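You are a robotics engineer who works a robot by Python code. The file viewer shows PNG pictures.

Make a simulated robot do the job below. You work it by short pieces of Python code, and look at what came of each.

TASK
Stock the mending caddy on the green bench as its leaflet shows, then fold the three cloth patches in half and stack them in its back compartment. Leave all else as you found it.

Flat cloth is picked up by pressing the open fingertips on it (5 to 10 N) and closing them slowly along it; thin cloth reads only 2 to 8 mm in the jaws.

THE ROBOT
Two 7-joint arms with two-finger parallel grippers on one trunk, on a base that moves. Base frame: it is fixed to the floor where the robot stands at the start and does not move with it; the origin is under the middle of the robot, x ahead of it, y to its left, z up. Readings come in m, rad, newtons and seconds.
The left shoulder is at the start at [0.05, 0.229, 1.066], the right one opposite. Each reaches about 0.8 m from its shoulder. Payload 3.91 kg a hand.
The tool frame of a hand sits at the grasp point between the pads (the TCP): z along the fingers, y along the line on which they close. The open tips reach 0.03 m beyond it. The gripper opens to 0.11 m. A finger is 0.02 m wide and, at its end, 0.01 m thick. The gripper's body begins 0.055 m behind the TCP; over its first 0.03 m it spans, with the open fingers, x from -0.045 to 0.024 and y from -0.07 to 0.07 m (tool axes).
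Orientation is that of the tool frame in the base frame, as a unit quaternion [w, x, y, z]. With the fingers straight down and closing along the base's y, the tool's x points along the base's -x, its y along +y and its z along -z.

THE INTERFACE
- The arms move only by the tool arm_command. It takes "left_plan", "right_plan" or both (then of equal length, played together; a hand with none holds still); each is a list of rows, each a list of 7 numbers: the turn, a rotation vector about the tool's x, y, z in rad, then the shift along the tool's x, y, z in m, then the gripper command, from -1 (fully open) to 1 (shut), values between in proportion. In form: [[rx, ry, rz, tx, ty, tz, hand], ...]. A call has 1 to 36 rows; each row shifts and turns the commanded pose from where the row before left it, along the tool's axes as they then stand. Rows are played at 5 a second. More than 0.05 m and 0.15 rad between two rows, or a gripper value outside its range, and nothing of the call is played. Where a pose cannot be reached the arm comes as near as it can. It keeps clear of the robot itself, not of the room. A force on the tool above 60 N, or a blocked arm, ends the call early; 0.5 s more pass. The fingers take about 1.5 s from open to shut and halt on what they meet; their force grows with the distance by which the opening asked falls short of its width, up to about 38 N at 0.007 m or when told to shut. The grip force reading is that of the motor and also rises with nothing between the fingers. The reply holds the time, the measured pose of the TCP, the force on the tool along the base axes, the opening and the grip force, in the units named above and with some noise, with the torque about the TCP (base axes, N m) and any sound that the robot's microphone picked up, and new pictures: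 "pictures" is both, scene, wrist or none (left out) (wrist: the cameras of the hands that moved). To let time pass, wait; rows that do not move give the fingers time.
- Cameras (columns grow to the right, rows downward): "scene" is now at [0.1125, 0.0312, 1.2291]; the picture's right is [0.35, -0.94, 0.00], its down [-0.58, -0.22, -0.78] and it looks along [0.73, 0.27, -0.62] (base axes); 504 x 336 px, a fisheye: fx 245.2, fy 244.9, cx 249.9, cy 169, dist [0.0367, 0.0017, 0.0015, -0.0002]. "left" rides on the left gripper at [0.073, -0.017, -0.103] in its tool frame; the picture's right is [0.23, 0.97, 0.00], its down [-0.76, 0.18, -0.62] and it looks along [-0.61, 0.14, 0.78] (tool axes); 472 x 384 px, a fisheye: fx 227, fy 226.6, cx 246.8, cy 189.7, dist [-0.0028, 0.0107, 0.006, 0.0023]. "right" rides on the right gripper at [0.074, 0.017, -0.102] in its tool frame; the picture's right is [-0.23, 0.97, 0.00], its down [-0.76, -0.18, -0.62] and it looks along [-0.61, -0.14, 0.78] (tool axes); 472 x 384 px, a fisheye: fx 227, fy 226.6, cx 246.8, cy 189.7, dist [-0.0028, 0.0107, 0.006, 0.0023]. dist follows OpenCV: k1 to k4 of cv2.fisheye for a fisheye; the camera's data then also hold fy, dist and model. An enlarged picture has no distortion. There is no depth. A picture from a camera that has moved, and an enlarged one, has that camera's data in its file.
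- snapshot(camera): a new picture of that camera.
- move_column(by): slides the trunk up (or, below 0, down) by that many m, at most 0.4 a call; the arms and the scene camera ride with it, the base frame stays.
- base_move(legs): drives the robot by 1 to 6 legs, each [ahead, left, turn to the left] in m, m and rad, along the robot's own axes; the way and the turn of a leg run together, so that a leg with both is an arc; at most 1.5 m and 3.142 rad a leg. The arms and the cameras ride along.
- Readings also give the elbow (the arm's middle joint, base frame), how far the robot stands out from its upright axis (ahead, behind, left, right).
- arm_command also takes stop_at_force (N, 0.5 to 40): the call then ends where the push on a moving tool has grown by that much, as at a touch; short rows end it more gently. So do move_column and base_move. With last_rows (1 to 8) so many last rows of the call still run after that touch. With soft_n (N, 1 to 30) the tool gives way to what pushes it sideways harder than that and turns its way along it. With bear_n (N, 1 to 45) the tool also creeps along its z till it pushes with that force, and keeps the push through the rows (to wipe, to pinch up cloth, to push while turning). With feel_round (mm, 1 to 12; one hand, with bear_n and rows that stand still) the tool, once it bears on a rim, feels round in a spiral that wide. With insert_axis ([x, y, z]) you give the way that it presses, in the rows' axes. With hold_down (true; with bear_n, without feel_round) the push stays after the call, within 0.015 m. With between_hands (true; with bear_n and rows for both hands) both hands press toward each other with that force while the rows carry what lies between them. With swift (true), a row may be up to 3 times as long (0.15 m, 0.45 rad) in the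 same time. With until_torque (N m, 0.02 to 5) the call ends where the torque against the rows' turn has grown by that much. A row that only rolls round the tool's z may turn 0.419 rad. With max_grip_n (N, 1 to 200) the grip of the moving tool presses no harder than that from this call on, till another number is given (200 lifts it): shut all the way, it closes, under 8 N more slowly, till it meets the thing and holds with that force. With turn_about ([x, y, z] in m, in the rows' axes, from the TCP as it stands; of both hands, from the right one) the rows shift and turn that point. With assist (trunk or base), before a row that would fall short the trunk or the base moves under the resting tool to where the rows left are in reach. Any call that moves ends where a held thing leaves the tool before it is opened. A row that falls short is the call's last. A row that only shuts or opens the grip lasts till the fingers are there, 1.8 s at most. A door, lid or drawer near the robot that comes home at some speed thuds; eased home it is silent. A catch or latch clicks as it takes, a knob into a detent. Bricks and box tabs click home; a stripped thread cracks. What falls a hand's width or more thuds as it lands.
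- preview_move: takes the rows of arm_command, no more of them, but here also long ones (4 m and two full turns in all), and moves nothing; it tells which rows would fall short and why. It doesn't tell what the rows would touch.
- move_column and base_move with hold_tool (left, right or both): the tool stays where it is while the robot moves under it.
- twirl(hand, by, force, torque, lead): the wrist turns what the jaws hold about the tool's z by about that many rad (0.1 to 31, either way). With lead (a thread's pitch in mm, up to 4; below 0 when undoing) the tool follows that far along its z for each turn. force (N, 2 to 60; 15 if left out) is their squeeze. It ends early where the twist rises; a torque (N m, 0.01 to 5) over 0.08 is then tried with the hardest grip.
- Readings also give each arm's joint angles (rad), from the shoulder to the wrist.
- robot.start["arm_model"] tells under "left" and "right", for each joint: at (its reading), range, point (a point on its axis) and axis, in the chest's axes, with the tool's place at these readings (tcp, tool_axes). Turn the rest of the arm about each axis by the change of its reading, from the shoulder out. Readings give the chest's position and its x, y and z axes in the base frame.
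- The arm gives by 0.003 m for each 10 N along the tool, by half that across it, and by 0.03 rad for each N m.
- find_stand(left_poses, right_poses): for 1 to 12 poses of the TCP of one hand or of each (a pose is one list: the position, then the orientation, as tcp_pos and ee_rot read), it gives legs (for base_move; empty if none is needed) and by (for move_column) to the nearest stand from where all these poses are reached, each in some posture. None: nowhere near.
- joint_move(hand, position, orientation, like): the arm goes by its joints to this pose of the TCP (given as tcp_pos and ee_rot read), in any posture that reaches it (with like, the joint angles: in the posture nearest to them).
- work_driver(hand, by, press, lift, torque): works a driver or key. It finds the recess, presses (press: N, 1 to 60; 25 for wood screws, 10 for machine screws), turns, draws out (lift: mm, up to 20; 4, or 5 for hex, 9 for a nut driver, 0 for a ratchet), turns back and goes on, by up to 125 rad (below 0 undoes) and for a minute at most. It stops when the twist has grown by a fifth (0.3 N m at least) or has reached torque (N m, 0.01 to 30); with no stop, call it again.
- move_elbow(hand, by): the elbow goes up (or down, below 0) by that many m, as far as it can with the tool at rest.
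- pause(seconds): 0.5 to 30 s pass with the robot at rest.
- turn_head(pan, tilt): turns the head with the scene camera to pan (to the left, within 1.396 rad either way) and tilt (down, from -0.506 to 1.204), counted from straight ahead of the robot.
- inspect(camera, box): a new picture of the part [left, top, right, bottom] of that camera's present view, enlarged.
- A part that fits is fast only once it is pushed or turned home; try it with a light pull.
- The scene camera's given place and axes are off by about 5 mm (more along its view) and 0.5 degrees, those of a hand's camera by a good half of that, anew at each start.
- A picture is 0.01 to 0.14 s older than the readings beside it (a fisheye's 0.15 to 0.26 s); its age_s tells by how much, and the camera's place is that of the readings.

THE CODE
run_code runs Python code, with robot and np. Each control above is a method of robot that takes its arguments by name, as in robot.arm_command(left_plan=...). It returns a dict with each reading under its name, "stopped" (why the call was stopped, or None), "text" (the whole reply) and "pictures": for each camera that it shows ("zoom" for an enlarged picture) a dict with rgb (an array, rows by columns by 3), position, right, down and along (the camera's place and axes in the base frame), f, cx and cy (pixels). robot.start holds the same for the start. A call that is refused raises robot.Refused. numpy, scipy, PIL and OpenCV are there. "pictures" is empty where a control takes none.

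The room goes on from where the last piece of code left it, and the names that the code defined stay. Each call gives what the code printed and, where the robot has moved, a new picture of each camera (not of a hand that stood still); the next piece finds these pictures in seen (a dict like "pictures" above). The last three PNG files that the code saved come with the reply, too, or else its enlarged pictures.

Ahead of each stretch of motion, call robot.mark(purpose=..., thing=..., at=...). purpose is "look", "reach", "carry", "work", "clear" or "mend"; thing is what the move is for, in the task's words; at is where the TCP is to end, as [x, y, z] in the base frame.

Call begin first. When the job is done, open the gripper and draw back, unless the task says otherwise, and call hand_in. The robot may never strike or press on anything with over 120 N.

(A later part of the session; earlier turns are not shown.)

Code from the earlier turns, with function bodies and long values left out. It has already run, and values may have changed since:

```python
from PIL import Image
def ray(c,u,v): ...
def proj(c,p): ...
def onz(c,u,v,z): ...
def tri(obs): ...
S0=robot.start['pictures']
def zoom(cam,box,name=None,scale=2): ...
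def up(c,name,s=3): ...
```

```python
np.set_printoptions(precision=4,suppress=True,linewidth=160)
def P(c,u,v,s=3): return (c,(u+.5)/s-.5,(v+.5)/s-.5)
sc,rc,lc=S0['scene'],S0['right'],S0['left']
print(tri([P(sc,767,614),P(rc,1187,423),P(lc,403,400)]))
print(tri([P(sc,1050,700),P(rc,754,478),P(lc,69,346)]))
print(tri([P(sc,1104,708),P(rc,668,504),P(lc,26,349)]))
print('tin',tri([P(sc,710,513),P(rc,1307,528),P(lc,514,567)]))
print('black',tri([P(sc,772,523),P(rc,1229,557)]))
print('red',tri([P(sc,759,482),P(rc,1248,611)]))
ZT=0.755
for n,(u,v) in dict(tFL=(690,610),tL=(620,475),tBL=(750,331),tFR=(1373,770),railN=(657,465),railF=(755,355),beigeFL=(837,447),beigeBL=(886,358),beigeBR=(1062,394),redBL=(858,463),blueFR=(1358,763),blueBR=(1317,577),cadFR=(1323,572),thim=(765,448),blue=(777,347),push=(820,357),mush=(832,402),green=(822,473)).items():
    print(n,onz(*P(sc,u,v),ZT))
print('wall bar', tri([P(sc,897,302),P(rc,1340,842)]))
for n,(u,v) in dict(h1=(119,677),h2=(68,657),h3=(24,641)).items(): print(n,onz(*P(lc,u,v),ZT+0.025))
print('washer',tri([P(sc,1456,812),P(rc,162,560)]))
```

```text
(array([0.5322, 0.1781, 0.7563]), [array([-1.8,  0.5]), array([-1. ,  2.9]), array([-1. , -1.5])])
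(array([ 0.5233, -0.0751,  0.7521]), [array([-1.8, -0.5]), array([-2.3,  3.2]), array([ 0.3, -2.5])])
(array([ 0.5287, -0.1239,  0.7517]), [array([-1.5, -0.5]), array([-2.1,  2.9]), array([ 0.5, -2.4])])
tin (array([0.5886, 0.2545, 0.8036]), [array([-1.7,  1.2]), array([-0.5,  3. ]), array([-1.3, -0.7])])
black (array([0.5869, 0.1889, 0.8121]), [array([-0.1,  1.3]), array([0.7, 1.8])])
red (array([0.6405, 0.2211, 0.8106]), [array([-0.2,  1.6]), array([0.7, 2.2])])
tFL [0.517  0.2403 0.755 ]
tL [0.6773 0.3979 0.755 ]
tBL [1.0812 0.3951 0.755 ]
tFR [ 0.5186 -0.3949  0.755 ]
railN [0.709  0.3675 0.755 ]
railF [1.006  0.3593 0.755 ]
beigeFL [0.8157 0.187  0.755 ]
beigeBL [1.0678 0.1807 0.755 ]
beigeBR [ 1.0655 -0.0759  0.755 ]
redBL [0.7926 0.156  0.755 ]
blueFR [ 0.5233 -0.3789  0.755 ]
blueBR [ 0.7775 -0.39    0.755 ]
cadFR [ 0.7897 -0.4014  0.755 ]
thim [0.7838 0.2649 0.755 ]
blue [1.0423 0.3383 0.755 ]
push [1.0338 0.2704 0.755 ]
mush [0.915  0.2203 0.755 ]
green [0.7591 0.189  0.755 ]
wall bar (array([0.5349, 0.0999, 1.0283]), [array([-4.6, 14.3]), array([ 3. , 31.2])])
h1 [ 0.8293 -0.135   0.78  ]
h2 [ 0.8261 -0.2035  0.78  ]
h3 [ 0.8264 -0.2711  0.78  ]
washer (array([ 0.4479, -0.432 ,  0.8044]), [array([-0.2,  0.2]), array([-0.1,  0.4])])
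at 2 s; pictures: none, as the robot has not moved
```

```python
from scipy.spatial.transform import Rotation as Rot
def q2R(q): return Rot.from_quat([q[1],q[2],q[3],q[0]]).as_matrix()
def R2q(R):
    q=Rot.from_matrix(R).as_quat(); return [float(q[3]),float(q[0]),float(q[1]),float(q[2])]
R0=np.diag([-1.,1,-1])
def Rz(a): return Rot.from_euler('z',a).as_matrix()
def Ry(a): return Rot.from_euler('y',a).as_matrix()
def Rx(a): return Rot.from_euler('x',a).as_matrix()
D=np.pi/180
def ori(yaw=0,tilt=0,roll=0):
    # tilt: fingers lean ahead (along yaw heading); roll about tool z
    return Rz(yaw*D)@Ry(-tilt*D)@R0@Rz(roll*D)
def pose(p,R): return [float(x) for x in p]+R2q(R)
print(ori(0,30)[:,2])
for p,t in [([1.04,0.338,0.79],0),([1.04,0.338,0.79],30),([1.04,0.338,0.79],50),([0.89,-0.12,0.8],0),([0.89,-0.37,0.8],0),([0.89,-0.37,0.8],30)]:
    r=robot.find_stand(left_poses=[pose(p,ori(0,t))]); print(p,t,r['text'])
r=robot.find_stand(right_poses=[pose([1.0,-0.37,0.8],ori(0,0))]); print(r['text'],r.keys())
for n,(u,v) in dict(base1=(480,575),base2=(900,722),corner=(265,492),bin=(590,705),legL=(733,893),legR=(1060,985),legBL=(757,690),legBR=(1082,778),rb=(1040,995)).items(): print(n,onz(*P(sc,u,v),0))
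print(onz(*P(rc,530,25),0.2),onz(*P(rc,530,25),0.3),onz(*P(rc,530,25),0.0))
```

```text
[ 0.5    0.    -0.866]
[1.04, 0.338, 0.79] 0 legs: [[0.375, 0.525, 0.0], [0.0, 0.0, -1.571]]
by: 0.0
[1.04, 0.338, 0.79] 30 legs: [[0.3, 0.0, 0.0], [0.0, 0.0, -0.524]]
by: -0.1
[1.04, 0.338, 0.79] 50 legs: [[0.3, 0.0, 0.0], [0.0, 0.0, -0.524]]
by: 0.0
[0.89, -0.12, 0.8] 0 legs: [[0.3, -0.075, 0.0], [0.0, 0.0, -0.524]]
by: 0.0
[0.89, -0.37, 0.8] 0 legs: [[0.225, -0.15, 0.0], [0.0, 0.0, -1.571]]
by: 0.0
[0.89, -0.37, 0.8] 30 legs: [[0.225, -0.15, 0.0], [0.0, 0.0, -1.047]]
by: 0.0
legs: [[0.3, -0.075, 0.0], [0.0, 0.0, 1.047]]
by: 0.0 dict_keys(['stopped', 'text', 'legs', 'by', 'pictures'])
base1 [1.0732 1.1164 0.    ]
base2 [1.0176 0.0477 0.    ]
corner [1.0976 2.0594 0.    ]
bin [0.8346 0.656  0.    ]
legL [0.5642 0.2326 0.    ]
legR [ 0.5606 -0.3434  0.    ]
legBL [0.9987 0.3491 0.    ]
legBR [ 0.9897 -0.339   0.    ]
rb [ 0.5359 -0.3119  0.    ]
[ 0.162  -0.2451  0.2   ] [ 0.1823 -0.2209  0.3   ] [ 0.1212 -0.2935  0.    ]
at 2 s; pictures: scene
```

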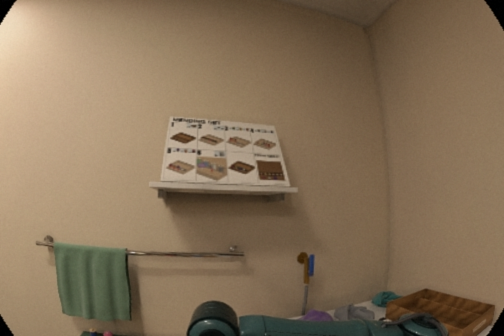

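```python
z=zoom('right',[60,0,360,120],'a.png')
z2=zoom('left',[60,0,360,120],'b.png')
z3=zoom('scene',[20,215,260,336],'c.png')
```

```text
at 2 s; pictures: a.png, b.png, c.png
```

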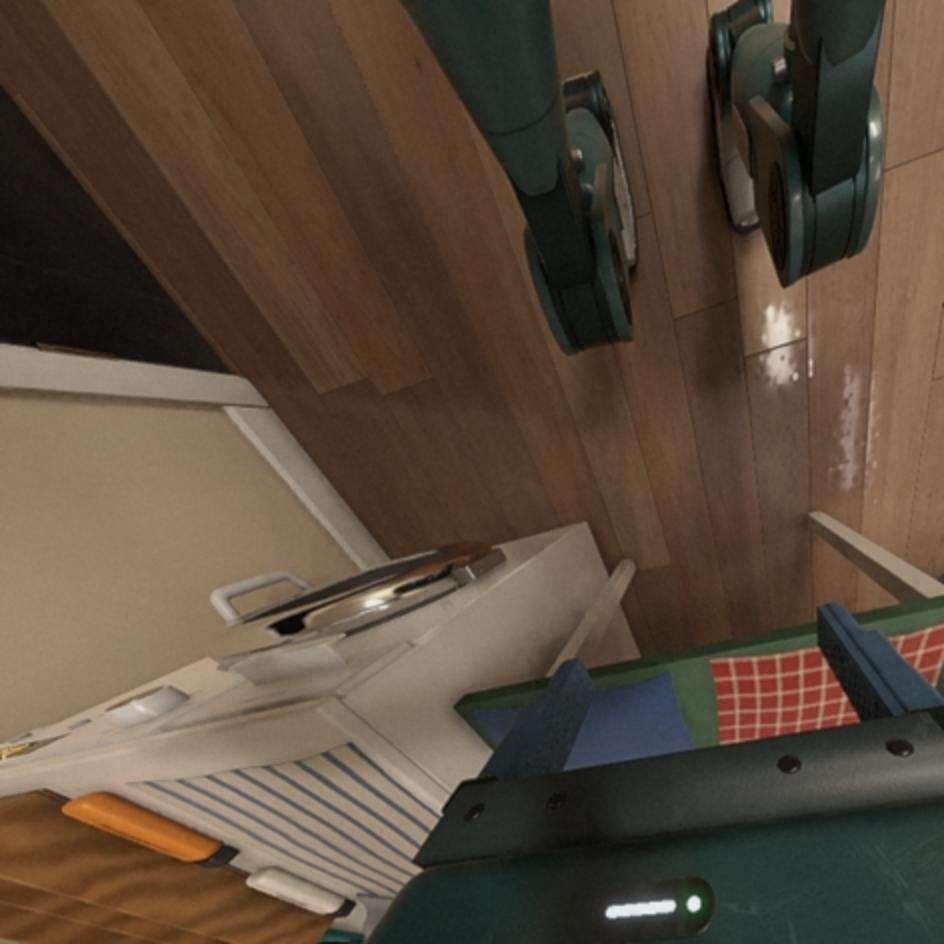

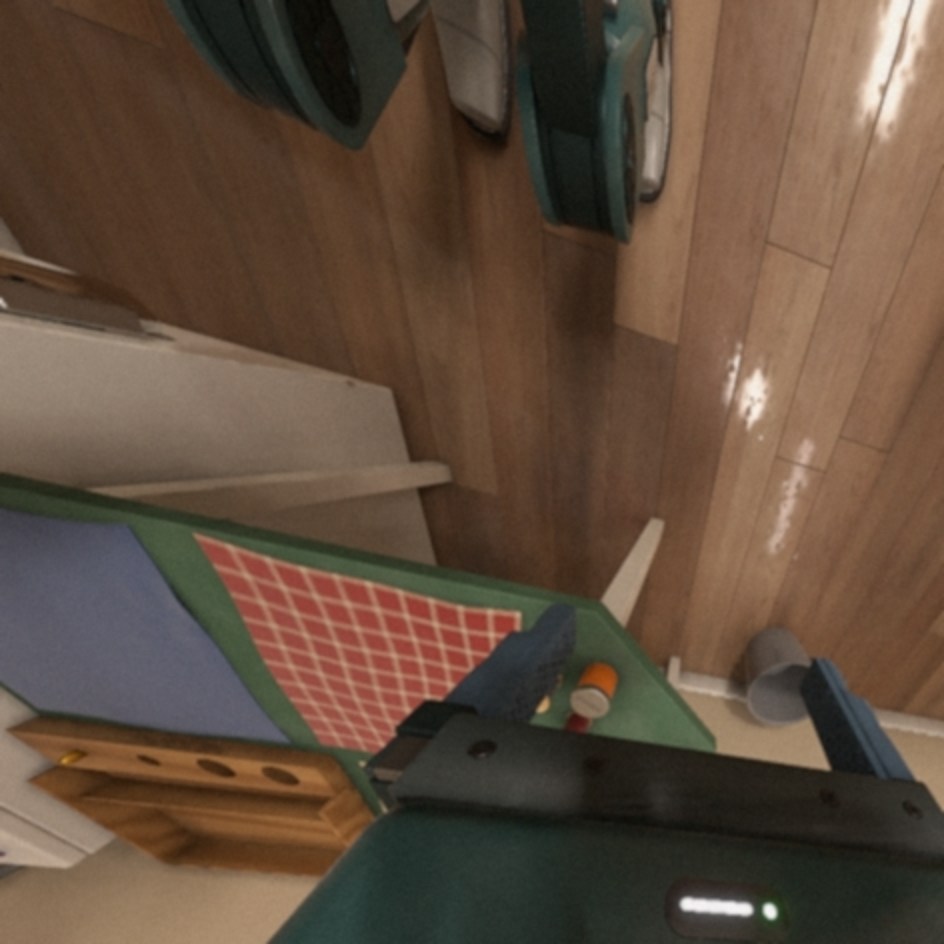

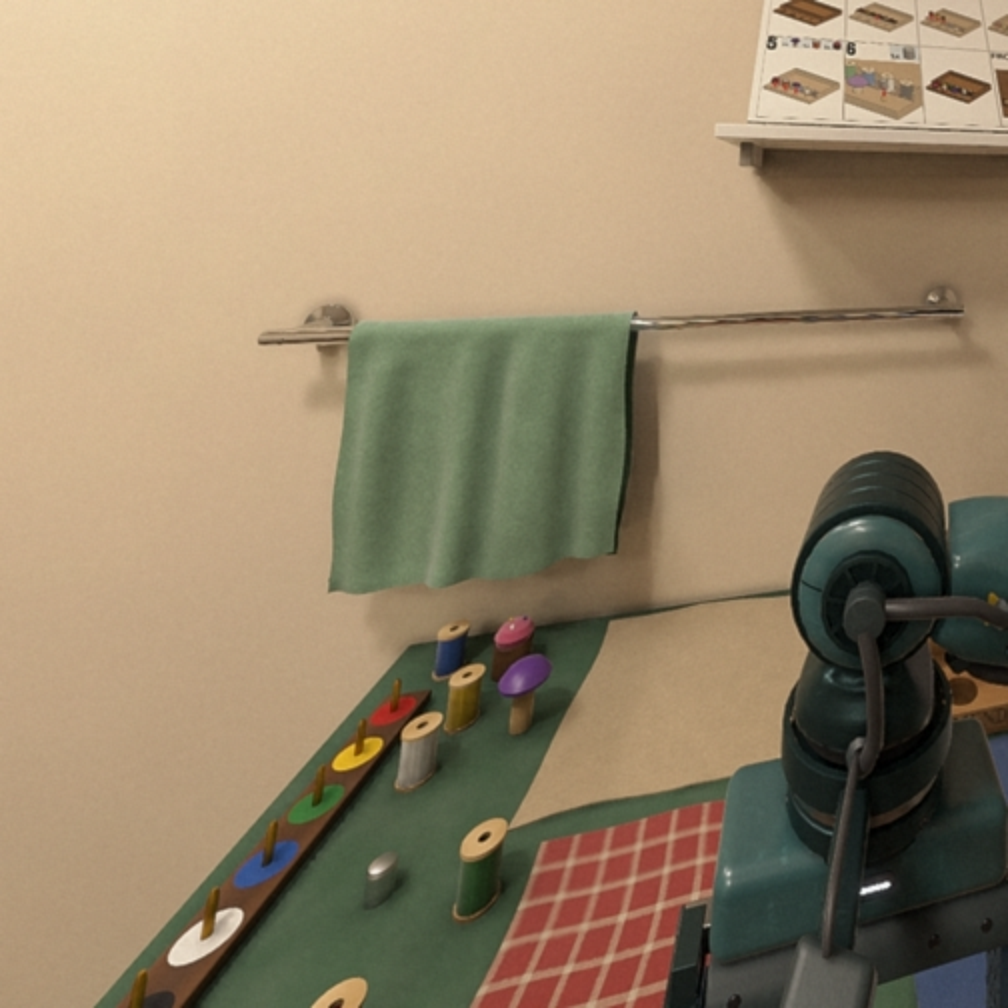

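```python
AM=robot.start['arm_model']
def fk(hand,q,chest=None,allp=False):
    m=AM[hand]; T=np.eye(4); pts=[]
    for i in range(7):
        a=np.array(m['axis'][i]); p=np.array(m['point'][i])
        pts.append((T@np.r_[p,1])[:3])
        R=Rot.from_rotvec(a/np.linalg.norm(a)*(q[i]-m['at'][i])).as_matrix()
        Ti=np.eye(4); Ti[:3,:3]=R; Ti[:3,3]=p-R@p; T=T@Ti
    E=np.eye(4); E[:3,:3]=np.array(m['tool_axes']).T; E[:3,3]=m['tcp']
    T=T@E
    if chest is not None:
        T=chest@T; pts=[(chest@np.r_[p,1])[:3] for p in pts]
    return (T,pts) if allp else T
def chestT(x,y,h,z=1.0663):
    T=np.eye(4); T[:3,:3]=Rz(h); T[:3,3]=[x,y,z]; return T
print(fk('left',robot.start['left_joint angles'],chestT(0,0,0)))
print(tri([(z,595/2,335/2),(z2,355/2,130/2)]), tri([(z,825/2,260/2),(z2,590/2,228/2)]))
for x in [0.85,0.9,0.93,0.96,1.0,1.03]:
    for y in [0,-0.15]:
        r=robot.find_stand(left_poses=[pose([x,0.2+y,0.8],ori(0,0))],right_poses=[pose([x,-0.2+y,0.8],ori(0,0))]); print(x,y,r['legs'],r['by'])
```

```text
[[-1.     -0.008   0.0051  0.4444]
 [-0.008   1.      0.0023  0.3354]
 [-0.0051  0.0022 -1.      0.9509]
 [ 0.      0.      0.      1.    ]]
(array([ 0.1773, -0.1721,  0.2879]), [array([0.5, 2.1]), array([-0.8, -3.4])]) (array([0.2107, 0.1469, 0.4137]), [array([-0.4,  4.3]), array([ 0.1, -4.7])])
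0.85 0 [[0.3, 0.0, 0.0]] -0.1
0.85 -0.15 [[0.3, -0.075, 0.0]] -0.1
0.9 0 [[0.3, 0.0, 0.0]] -0.1
0.9 -0.15 [[0.3, -0.075, 0.0]] -0.1
0.93 0 None None
0.93 -0.15 None None
0.96 0 None None
0.96 -0.15 None None
1.0 0 None None
1.0 -0.15 None None
1.03 0 None None
1.03 -0.15 None None
at 2 s; pictures: scene
```

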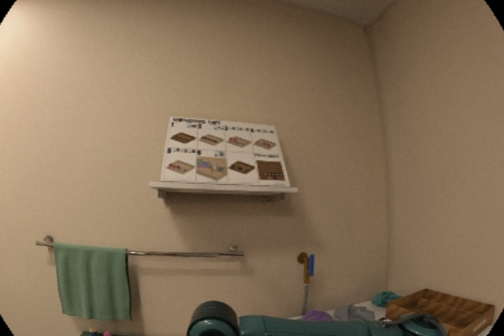

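```python
from scipy.optimize import least_squares
from scipy.spatial.transform import Slerp
ST=dict(robot.start); ST.update({k:v for k,v in robot.snapshot(camera='scene').items() if k!='pictures'})
def upd(r):
    global ST
    for k,v in r.items():
        if k!='pictures': ST[k]=v
    return r
def cur(h): return np.array(ST[h+'_tcp_pos'],float), q2R(ST[h+'_ee_rot'])
def rows_from(p,R,poses):
    rows=[]
    for (p2,R2,g) in poses:
        rv=Rot.from_matrix(R.T@R2).as_rotvec(); t=R.T@(np.array(p2)-p)
        rows.append([float(x) for x in np.r_[rv,t,g]]); p,R=np.array(p2),R2
    return rows
def ik(hand,p,R,chest,q0=None,n=12,seed=0):
    rg=np.array(AM[hand]['range']); rs=np.random.RandomState(seed); best=None
    mid=rg.mean(1); half=(rg[:,1]-rg[:,0])/2
    for i in range(n):
        q=np.array(q0) if (q0 is not None and i==0) else mid+half*0.8*rs.uniform(-1,1,7)
        def f(q):
            T=fk(hand,q,chest)
            return np.r_[(T[:3,3]-p)*10,Rot.from_matrix(T[:3,:3].T@R).as_rotvec()*2,0.02*((q-mid)/half)**3]
        s=least_squares(f,np.clip(q,rg[:,0]+1e-3,rg[:,1]-1e-3),bounds=(rg[:,0],rg[:,1]),max_nfev=60)
        if best is None or s.cost<best.cost: best=s
        if np.linalg.norm(s.fun[:6])<0.003: best=s;break
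    return best.x,np.linalg.norm(best.fun[:6])
def prev_at(stand,hand,poses):
    # preview as if the robot stood at stand
    T=chestT(*stand); Tn=np.eye(4); Tn[:3,:3]=np.array(ST['chest axes']).T; Tn[:3,3]=ST['chest position']
    M=Tn@np.linalg.inv(T)
    ps=[((M@np.r_[p,1])[:3],M[:3,:3]@R,-1) for p,R in poses]
    p,R=cur(hand)
    return robot.preview_move(**{hand+'_plan':rows_from(p,R,ps)})
B=(0.31,-0.05,-30*D,1.066)
tests=dict(rail=([0.86,0.365,0.8],ori(-90,0)),railp=([0.88,-0.24,0.8],ori(0,0)),
 black=([0.587,0.189,0.81],ori(-60,0)),red=([0.64,0.22,0.81],ori(-45,0)),tin=([0.589,0.254,0.81],ori(-45,0)),
 blackp=([0.88,-0.365,0.83],ori(-45,20)),whitep=([0.88,-0.315,0.83],ori(-45,10)),peg=([0.825,-0.34,0.83],ori(-45,0)),
 blue=([1.03,0.335,0.79],ori(0,40)))
for n,t in tests.items():
    r=prev_at(B,'left',[(np.array(t[0])+[0,0,0.1],t[1]),t]); print(n,r['text'])
print(r.keys())
```

```text
rail every row is in reach
railp left hand would fall short: row 1, 2 (row 1: joint 1, 2 at its end (1 is at the shoulder); short by 0.1 m and 0.192 rad; another posture of the arm reaches the last pose; with assist the robot looks for a place from which the rows are in reach)
black left hand would fall short: row 1, 2 (row 1: joint 4, 6 at its end (1 is at the shoulder); short by 0.122 m and 0.209 rad; the last pose is in reach with the trunk moved by 0.15 m; with assist the robot looks for a place from which the rows are in reach)
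red left hand would fall short: row 1, 2 (row 1: joint 4, 6 at its end (1 is at the shoulder); short by 0.058 m and 0.052 rad; the last pose is in reach with the trunk moved by 0.05 m; with assist the robot looks for a place from which the rows are in reach)
tin left hand would fall short: row 1, 2 (row 1: joint 4, 6 at its end (1 is at the shoulder); short by 0.126 m and 0.087 rad; the last pose is in reach with the trunk moved by 0.1 m; with assist the robot looks for a place from which the rows are in reach)
blackp left hand would fall short: row 1, 2 (row 1: joint 1, 2 at its end (1 is at the shoulder); short by 0.19 m and 0.209 rad; another posture of the arm reaches the last pose; with assist the robot looks for a place from which the rows are in reach)
whitep left hand would fall short: row 1, 2 (row 1: joint 1, 2 at its end (1 is at the shoulder); short by 0.153 m and 0.14 rad; another posture of the arm reaches the last pose; with assist the robot looks for a place from which the rows are in reach)
peg left hand would fall short: row 1, 2 (row 1: joint 1, 2 at its end (1 is at the shoulder); short by 0.186 m and 0.14 rad; another posture of the arm reaches the last pose; with assist the robot looks for a place from which the rows are in reach)
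blue every row is in reach
dict_keys(['stopped', 'text', 'every row is in reach', 'pictures'])
at 2 s; pictures: scene
```

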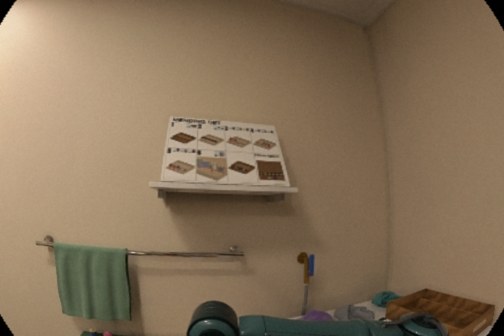

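```python
def ik2(hand,p,R,chest,q0,w=0.03):
    rg=np.array(AM[hand]['range']); mid=rg.mean(1); half=(rg[:,1]-rg[:,0])/2; q0=np.array(q0,float)
    def f(q):
        T=fk(hand,q,chest)
        return np.r_[(T[:3,3]-p)*30,Rot.from_matrix(T[:3,:3].T@R).as_rotvec()*6,w*((q-mid)/half)**3,0.01*(q-q0)]
    s=least_squares(f,np.clip(q0,rg[:,0]+1e-3,rg[:,1]-1e-3),bounds=(rg[:,0],rg[:,1]),max_nfev=80)
    T,pts=fk(hand,s.x,chest,True)
    return s.x,np.linalg.norm(T[:3,3]-p),pts[3]
B=(0.30,-0.075,-30*D,1.066+0.07); C=chestT(*B)
tests=dict(rail=([0.86,0.365,0.8],ori(-90,0)),railp=([0.88,-0.24,0.8],ori(0,0)),
 black=([0.587,0.189,0.81],ori(-70,20)),blackup=([0.587,0.189,0.88],ori(-70,20)),red=([0.64,0.22,0.81],ori(-45,20)),tin=([0.589,0.254,0.81],ori(-60,20)),
 green=([0.755,0.19,0.81],ori(-30,20)),yellow=([0.95,0.29,0.81],ori(-10,20)),
 blackp=([0.88,-0.365,0.82],ori(-50,20)),whitep=([0.88,-0.315,0.82],ori(-45,20)),redp=([0.88,-0.115,0.82],ori(-45,20)),peg=([0.825,-0.34,0.81],ori(-45,20)),
 blue=([1.03,0.335,0.79],ori(0,40)),bluep=([0.88,-0.265,0.82],ori(-45,40)))
for q0 in ([1.628,0.429,1.382,1.808,1.471,-1.5,1.752],[1.628,0.429,1.382,1.808,1.471,1.5,1.752],[1.628,0.429,-1.382,1.808,-1.471,1.5,-1.752],[1.628,0.429,-1.382,1.808,1.67,-1.5,1.4]):
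    T,pts=fk('left',q0,chestT(0,0,0),True); print(q0,T[:3,3],T[:3,2],T[:3,0],pts[3])
```

```text
[1.628, 0.429, 1.382, 1.808, 1.471, -1.5, 1.752] [0.1633 0.609  1.3211] [ 0.0558 -0.0538  0.997 ] [-0.8781 -0.478   0.0233] [0.323  0.3758 1.0857]
[1.628, 0.429, 1.382, 1.808, 1.471, 1.5, 1.752] [0.1254 0.6502 0.9462] [-0.1436  0.1628 -0.9762] [-0.6552 -0.7549 -0.0295] [0.323  0.3758 1.0857]
[1.628, 0.429, -1.382, 1.808, -1.471, 1.5, -1.752] [0.4198 0.0054 0.9629] [ 0.0483 -0.2571 -0.9652] [-0.9988 -0.0021 -0.0494] [0.3394 0.3401 1.0866]
[1.628, 0.429, -1.382, 1.808, 1.67, -1.5, 1.4] [0.42   0.0054 0.963 ] [ 0.0489 -0.2569 -0.9652] [-0.9988 -0.0124 -0.0473] [0.3394 0.3401 1.0866]
at 2 s; pictures: none, as the robot has not moved
```

```python
for q0 in ([1.628,0.429,-1.382,1.808,-1.471,1.5,-1.752],[1.628,0.429,-1.382,1.808,1.67,-1.5,1.4]):
    print(q0)
    for n,(p,R) in tests.items():
        q,e,el=ik2('left',np.array(p),R,C,q0); print('  ',n,np.round(q,2),round(e,4),np.round(el,2))
    C2=chestT(0.31,0,0,1.066)
    for p,R in [([0.66,0.15,0.785],ori(-90,0)),([0.66,-0.15,0.785],ori(-90,0)),([0.92,0.15,0.785],ori(-90,0)),([0.95,-0.13,0.82],Ry(-40*D)@ori(-90,0))]:
        q,e,el=ik2('left',np.array(p),R,C2,q0); print('  cloth',p,np.round(q,2),round(e,4),np.round(el,2))
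```

```text
[1.628, 0.429, -1.382, 1.808, -1.471, 1.5, -1.752]
   rail [-1.01  2.26 -0.68  1.33 -2.76 -0.62 -2.4 ] 0.0 [0.73 0.23 1.22]
   railp [ 1.34  0.32 -1.66  0.95 -1.66  1.32 -1.96] 0.0 [0.75 0.02 1.07]
   black [ 0.56  2.13 -1.87  2.48 -2.71  0.17 -2.81] 0.0 [0.52 0.38 1.26]
   blackup [ 0.09  2.39 -1.52  2.51 -2.37 -0.22 -3.  ] 0.0136 [0.56 0.3  1.35]
   red [ 0.7   2.15 -1.86  2.39 -2.53  0.23 -2.56] 0.0 [0.5  0.38 1.25]
   tin [ 0.57  2.22 -1.97  2.33 -2.63 -0.03 -2.82] 0.0 [0.5  0.37 1.28]
   green [ 0.61  1.91 -1.44  2.21 -2.18  0.47 -2.43] 0.0 [0.57 0.38 1.21]
   yellow [ 0.95  1.58 -1.46  1.38 -1.52  0.73 -2.98] 0.0 [0.63 0.36 1.13]
   blackp [ 1.37  0.09 -1.69  0.79 -1.77  1.01 -2.72] 0.0 [ 0.72 -0.05  1.07]
   whitep [ 1.39  0.28 -1.73  1.08 -1.84  1.02 -2.5 ] 0.0 [0.75 0.01 1.08]
   redp [ 1.34  0.93 -1.7   1.69 -1.96  0.99 -2.51] 0.0 [0.75 0.2  1.09]
   peg [ 1.38  0.23 -1.76  1.19 -1.93  1.04 -2.3 ] 0.0 [ 0.74 -0.01  1.07]
   blue [ 0.78  1.42 -1.38  1.06 -1.53  0.31 -2.91] 0.0 [0.65 0.34 1.09]
   bluep [ 1.31  0.59 -1.75  1.53 -2.42  0.8  -2.06] 0.0 [0.76 0.1  1.06]
  cloth [0.66, 0.15, 0.785] [ 2.12  0.37 -2.57  2.23 -1.68  0.69 -3.  ] 0.009 [0.62 0.33 1.2 ]
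  cloth [0.66, -0.15, 0.785] [ 1.57 -0.22 -1.86  1.45 -1.57  1.28 -3.  ] 0.0047 [0.66 0.14 1.06]
  cloth [0.92, 0.15, 0.785] [ 1.92  0.24 -2.57  1.57 -1.81  0.57 -3.  ] 0.0432 [0.65 0.29 1.15]
  cloth [0.95, -0.13, 0.82] [ 1.74 -0.4  -2.46  0.9  -1.76  0.72 -3.  ] 0.017 [0.64 0.1  1.1 ]
[1.628, 0.429, -1.382, 1.808, 1.67, -1.5, 1.4]
   rail [ 0.97  1.68 -1.57  1.33  1.8  -1.01 -1.46] 0.0 [0.6  0.37 1.14]
   railp [ 1.29  0.32 -1.55  0.95  1.39 -1.37  1.17] 0.0 [0.75 0.02 1.05]
   black [ 0.53  2.12 -1.85  2.48  0.33 -0.16  0.44] 0.0 [0.53 0.37 1.26]
   blackup [ 0.97  2.48 -1.86  2.51  1.8  -0.57 -1.03] 0.0136 [0.39 0.37 1.26]
   red [ 0.65  2.14 -1.83  2.39  0.5  -0.21  0.7 ] 0.0 [0.51 0.38 1.25]
   tin [ 0.56  2.22 -1.96  2.33  0.61  0.03  0.23] 0.0 [0.5  0.37 1.28]
   green [ 0.81  1.91 -1.59  2.21  1.   -0.53  0.63] 0.0 [0.55 0.39 1.19]
   yellow [ 0.95  1.58 -1.46  1.38  1.62 -0.73  0.16] 0.0 [0.63 0.36 1.13]
   blackp [ 1.29  0.09 -1.49  0.79  1.19 -1.09  0.4 ] 0.0 [ 0.72 -0.04  1.05]
   whitep [ 1.28  0.29 -1.51  1.08  1.14 -1.12  0.6 ] 0.0 [0.74 0.01 1.05]
   redp [ 1.17  0.93 -1.47  1.69  1.11 -1.09  0.58] 0.0 [0.74 0.21 1.06]
   peg [ 1.26  0.24 -1.56  1.19  1.07 -1.15  0.78] 0.0 [ 0.74 -0.    1.04]
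   blue [ 0.76  1.42 -1.35  1.06  1.6  -0.32  0.24] 0.0 [0.65 0.34 1.09]
   bluep [ 1.12  0.59 -1.47  1.53  0.66 -0.91  0.92] 0.0 [0.75 0.11 1.02]
  cloth [0.66, 0.15, 0.785] [ 1.43  0.8  -1.74  2.16  1.33 -1.4  -0.18] 0.0 [0.59 0.44 1.03]
  cloth [0.66, -0.15, 0.785] [ 1.41 -0.2  -1.7   1.4   1.43 -1.45  0.05] 0.0 [0.66 0.15 1.02]
  cloth [0.92, 0.15, 0.785] [ 1.41  0.28 -1.56  0.84  1.48 -1.44 -1.  ] 0.0 [0.66 0.29 1.02]
  cloth [0.95, -0.13, 0.82] [ 1.37 -0.38 -1.61  0.55  0.81 -1.07 -0.43] 0.0 [0.64 0.1  1.01]
at 2 s; pictures: none, as the robot has not moved
```

```python
Z1=dict(position=np.array([0.1125,0.0312,1.2291]),right=sc['right'],down=sc['down'],along=sc['along'],f=977.3,cx=207.9,cy=334.1)
for n,(u,v) in dict(black=(96,260),white=(122,232),blue=(146,206),green=(169,181),yellow=(190,160),red=(209,139)).items(): print('pin',n,onz(Z1,u,v,0.767))
for n,(u,v) in dict(black=(239,355),red=(222,302),green=(308,248),white=(239,154),yellow=(268,128),blue=(247,89)).items(): print('top',n,onz(Z1,u,v,0.80))
for n,(u,v) in dict(black=(239,399),red=(222,343),green=(306,289),white=(238,191),yellow=(266,165),blue=(247,123),tin=(158,391),thim=(230,256),mush=(319,188),push=(303,142)).items(): print('bot',n,onz(Z1,u,v,0.755))
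B=(0.29,-0.09,-25*D,1.066+0.07); C=chestT(*B)
tests=dict(railup=([0.83,0.37,0.9],ori(-90,0)),rail=([0.86,0.365,0.8],ori(-90,0)),railp=([0.88,-0.24,0.8],ori(0,0)),
 black=([0.587,0.189,0.81],ori(-80,25)),blackup=([0.587,0.189,0.87],ori(-80,25)),red=([0.64,0.22,0.81],ori(-45,25)),tin=([0.589,0.254,0.81],ori(-60,25)),
 green=([0.755,0.19,0.81],ori(-30,25)),yellow=([0.95,0.29,0.81],ori(-10,25)),
 blackp=([0.88,-0.365,0.81],ori(-50,25)),whitep=([0.88,-0.315,0.82],ori(-45,25)),redp=([0.88,-0.115,0.82],ori(-45,25)),peg=([0.825,-0.34,0.81],ori(-45,20)),
 blue=([1.03,0.335,0.79],ori(0,40)),bluep=([0.88,-0.265,0.82],ori(-45,40)))
QL=[1.2,0.9,-1.5,1.6,1.5,-1.2,0.3]
for n,(p,R) in tests.items():
    q,e,el=ik2('left',np.array(p),R,C,QL); print('  ',n,np.round(q,2),round(e,4),np.round(el,2))
M=chestT(0,0,0,1.066+0.07)@np.linalg.inv(C)
pl=(M@np.r_[0.83,0.37,0.9,1])[:3]; Rl=M[:3,:3]@ori(-90,0); print(pl)
print(robot.preview_move(right_plan=rows_from(*cur('right'),[([0.27,-0.36,0.93],ori(-20,0),-1)]))['text'])
```

```text
pin black [0.7197 0.3592 0.767 ]
pin white [0.7673 0.3569 0.767 ]
pin blue [0.8151 0.3547 0.767 ]
pin green [0.8648 0.3524 0.767 ]
pin yellow [0.9104 0.3488 0.767 ]
pin red [0.9585 0.3469 0.767 ]
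top black [0.6055 0.193  0.8   ]
top red [0.659  0.2248 0.8   ]
top green [0.7509 0.1853 0.8   ]
top white [0.8799 0.288  0.8   ]
top yellow [0.9394 0.2791 0.8   ]
top blue [1.0162 0.3265 0.8   ]
bot black [0.6102 0.1937 0.755 ]
bot red [0.6663 0.227  0.755 ]
bot green [0.7578 0.186  0.755 ]
bot white [0.8898 0.2915 0.755 ]
bot yellow [0.9481 0.2821 0.755 ]
bot blue [1.0295 0.3298 0.755 ]
bot tin [0.5977 0.2517 0.755 ]
bot thim [0.7819 0.2614 0.755 ]
bot mush [0.9225 0.2203 0.755 ]
bot push [1.0085 0.2613 0.755 ]
   railup [ 1.04  1.75 -1.3   1.44  1.7  -1.33 -1.44] 0.0 [0.54 0.39 1.16]
   rail [ 0.87  1.53 -1.34  1.2   1.73 -1.12 -1.5 ] 0.0 [0.59 0.36 1.12]
   railp [ 1.29  0.18 -1.5   0.78  1.36 -1.38  1.05] 0.0 [0.72 0.   1.05]
   black [ 0.74  2.09 -1.83  2.36  1.75 -0.29 -1.13] 0.0 [0.46 0.39 1.23]
   blackup [ 0.94  2.32 -1.77  2.46  1.86 -0.58 -1.19] 0.0 [0.39 0.38 1.25]
   red [ 0.74  2.09 -1.8   2.32  0.9  -0.17  0.27] 0.0 [0.46 0.39 1.23]
   tin [ 0.27  2.13 -1.69  2.25  0.92  0.22 -0.02] 0.0 [0.51 0.36 1.28]
   green [ 0.81  1.83 -1.54  2.15  0.99 -0.49  0.58] 0.0 [0.52 0.39 1.18]
   yellow [ 0.88  1.46 -1.3   1.3   1.56 -0.71  0.12] 0.0 [0.6  0.35 1.11]
   blackp [ 1.24  0.02 -1.44  0.73  1.11 -0.99  0.34] 0.0 [ 0.69 -0.04  1.04]
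   whitep [ 1.23  0.22 -1.44  1.06  1.03 -1.07  0.55] 0.0 [0.72 0.02 1.03]
   redp [ 1.09  0.85 -1.36  1.64  1.04 -1.05  0.5 ] 0.0 [0.7  0.21 1.04]
   peg [ 1.23  0.14 -1.49  1.09  1.04 -1.16  0.66] 0.0 [ 0.71 -0.01  1.03]
   blue [ 0.76  1.24 -1.14  0.88  1.58 -0.46  0.03] 0.0 [0.63 0.32 1.06]
   bluep [ 1.04  0.49 -1.32  1.44  0.67 -0.93  0.72] 0.0 [0.71 0.11 1.  ]
[0.295  0.6451 0.9   ]
every row is in reach
at 2 s; pictures: scene
```

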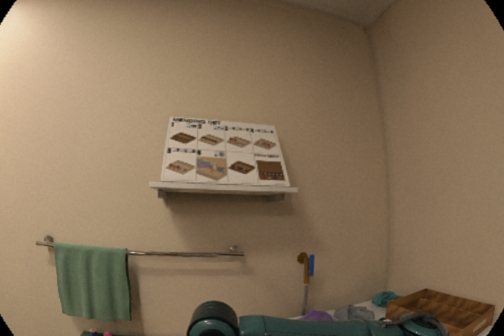

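```python
def gval(w): return float(np.clip(1-2*w/0.11,-1,1))
G={'left':-1.0,'right':-1.0}
def path(p0,R0_,wps,v=0.04,w=0.12,blend=0.04,ease=True,n=None):
    # wps: list of (p,R); returns poses along a corner-rounded path
    Ps=[np.array(p0,float)]+[np.array(a[0],float) for a in wps]; Rs=[R0_]+[a[1] for a in wps]
    L=[max(np.linalg.norm(Ps[i+1]-Ps[i])/v,np.linalg.norm(Rot.from_matrix(Rs[i].T@Rs[i+1]).as_rotvec())/w,1e-4) for i in range(len(wps))]
    S=np.r_[0,np.cumsum(L)]; sl=Slerp(S,Rot.from_matrix(np.array(Rs))); Pa=np.array(Ps)
    def lin(s): return np.array([np.interp(s,S,Pa[:,k]) for k in range(3)])
    def pos(s):
        for i in range(1,len(S)-1):
            b=min(blend/v,0.45*L[i-1],0.45*L[i])
            if abs(s-S[i])<b:
                t=(s-S[i]+b)/(2*b); return (1-t)**2*lin(S[i]-b)+2*t*(1-t)*Pa[i]+t*t*lin(S[i]+b)
        return lin(s)
    if n is None: n=max(2,int(np.ceil(S[-1]+(1.6 if ease else 0))))
    wt=np.ones(n)
    if ease and n>=5: wt[[0,-1]]=0.4; wt[[1,-2]]=0.8
    elif ease and n>=3: wt[[0,-1]]=0.6
    ss=np.cumsum(wt)/wt.sum()*S[-1]
    return [(pos(s),sl(min(s,S[-1])).as_matrix()) for s in ss]
def plan(h,wps,g=None,gfrac=(0,0.7),hold=0,start=None,**k):
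    p,R=start if start is not None else cur(h)
    ps=path(p,R,wps,**k); n=len(ps); g0=G[h]; g1=g0 if g is None else g
    gs=[g0+(g1-g0)*np.clip(((i+1)/n-gfrac[0])/max(gfrac[1]-gfrac[0],1e-6),0,1) for i in range(n)]
    rows=rows_from(p,R,[(a,b,c) for (a,b),c in zip(ps,gs)])
    return rows+[[0,0,0,0,0,0,g1]]*hold
def brief(r,hs=('left',)):
    for h in hs:
        R=q2R(r[h+'_ee_rot']); 
        print(h,'t',r['time_s'],'p',r[h+'_tcp_pos'],'z',np.round(R[:,2],3),'y',np.round(R[:,1],3),'F',r[h+'_wrist_force'],'T',r[h+'_torque'],'open',r[h+'_opening'],r[h+'_grasp_force'],'q',r[h+'_joint angles'])
    if r['stopped']: print('STOPPED',r['stopped'])
    ex=[l for l in r['text'].split('\n') if not l.startswith(('time_s','left_','right_','trunk travel','robot x','stands out','chest ','head pan','at '))]
    if ex: print(ex)
def go(h,wps,g=None,kw={},check=True,**k):
    rows=plan(h,wps,g,**k)
    if check:
        pv=robot.preview_move(**{h+'_plan':rows})
        if 'every row is in reach' not in pv['text']:
            print('PREVIEW',pv['text']); raise RuntimeError('out of reach')
    r=upd(robot.arm_command(**{h+'_plan':rows},**kw)); G[h]=rows[-1][6]; brief(r,(h,)); return r
robot.mark(purpose='reach',thing='spool rail',at=[float(x) for x in pl])
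r=upd(robot.move_column(by=0.07))
r=upd(robot.joint_move(hand='left',position=[float(x) for x in pl],orientation=R2q(Rl),like=[1.04,1.75,-1.3,1.44,1.7,-1.33,-1.44])); brief(r)
robot.mark(purpose='clear',thing='view of the mending caddy',at=[0.27,-0.36,1.0])
r=go('right',[([0.27,-0.36,1.0],ori(-20,0))])
robot.mark(purpose='look',thing='mending caddy and parts on the bench',at=[0.27,-0.36,1.0])
r=upd(robot.turn_head(pan=0.2,tilt=0.8)); print(r['text'])
```

```text
left t 6.7 p [0.2953, 0.6454, 0.9001] z [ 0.001  0.002 -1.   ] y [0.906 0.424 0.002] F [-0.6, 0.7, -0.3] T [-0.1, -0.07, 0.0] open 0.11 0.1 q [0.998, 1.747, -1.271, 1.44, 1.702, -1.323, -1.442]
right t 9.4 p [0.2702, -0.3603, 1.0003] z [ 0.  0. -1.] y [0.339 0.941 0.   ] F [0.3, 0.0, -0.2] T [-0.01, 0.04, 0.0] open 0.11 0.0 q [1.466, 1.689, -1.246, 2.388, -1.4, 1.712, -2.084]
["right joints allow a turn about the tool's z of: [5.061, -0.873]"]
time_s: 11.0
left_tcp_pos: [0.2951, 0.6454, 0.9002]
left_ee_rot: [0.0, 0.537, 0.844, 0.001]
left_wrist_force: [-0.2, 0.0, -0.3]
left_torque: [-0.01, -0.03, 0.0]
left_opening: 0.11
left_grasp_force: 0.1
left_joint angles: [0.998, 1.747, -1.269, 1.44, 1.702, -1.321, -1.44]
left_elbow: [0.0229, 0.5379, 1.1609]
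right_tcp_pos: [0.27, -0.3601, 1.0003]
right_ee_rot: [-0.001, 0.172, 0.985, -0.001]
right_wrist_force: [0.2, -0.1, -0.2]
right_torque: [-0.01, 0.03, 0.0]
right_opening: 0.11
right_grasp_force: 0.0
right_joint angles: [1.466, 1.688, -1.246, 2.388, -1.4, 1.714, -2.082]
right_elbow: [0.0331, -0.539, 1.145]
trunk travel left (down, up): [-0.356, 0.147]
robot x, y, heading: [-0.0011, -0.0021, -0.001]
stands out: [0.36, 0.3, 0.73, 0.6]
chest position: [-0.0, 0.0, 1.1366]
chest axes: [[1.0, 0.0, 0.0], [0.0, 1.0, 0.0], [0.0, 0.0, 1.0]]
head pan, tilt: [0.199, 0.799]
at 11 s; pictures: scene, right, left
```

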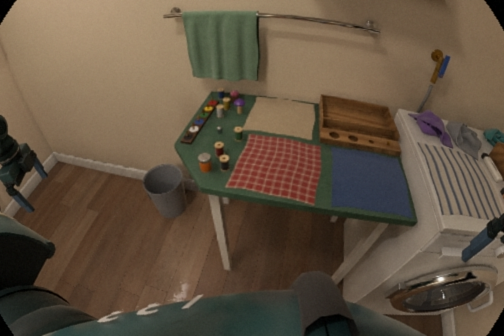

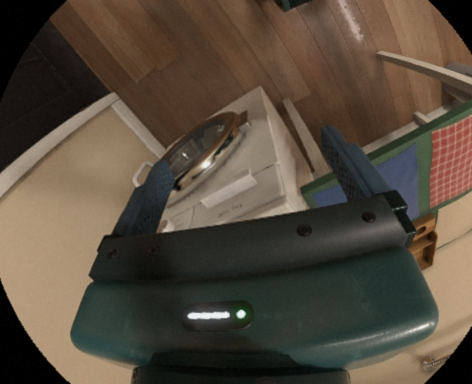

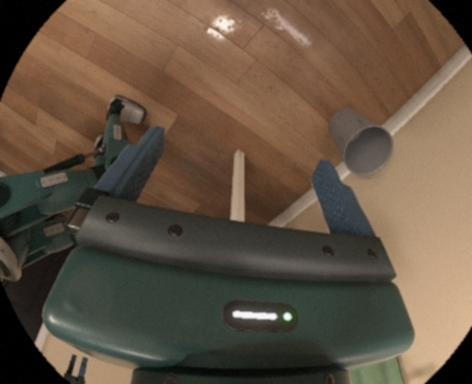

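```python
S1=dict(seen)
A_cad=zoom('scene',[312,80,408,176],'a.png')
A_it=zoom('scene',[172,85,262,175],'b.png')
A_cl=zoom('scene',[220,60,425,230],'c.png')
A_tw=zoom('scene',[150,0,280,110])
```

```text
at 11 s; pictures: a.png, b.png, c.png
```

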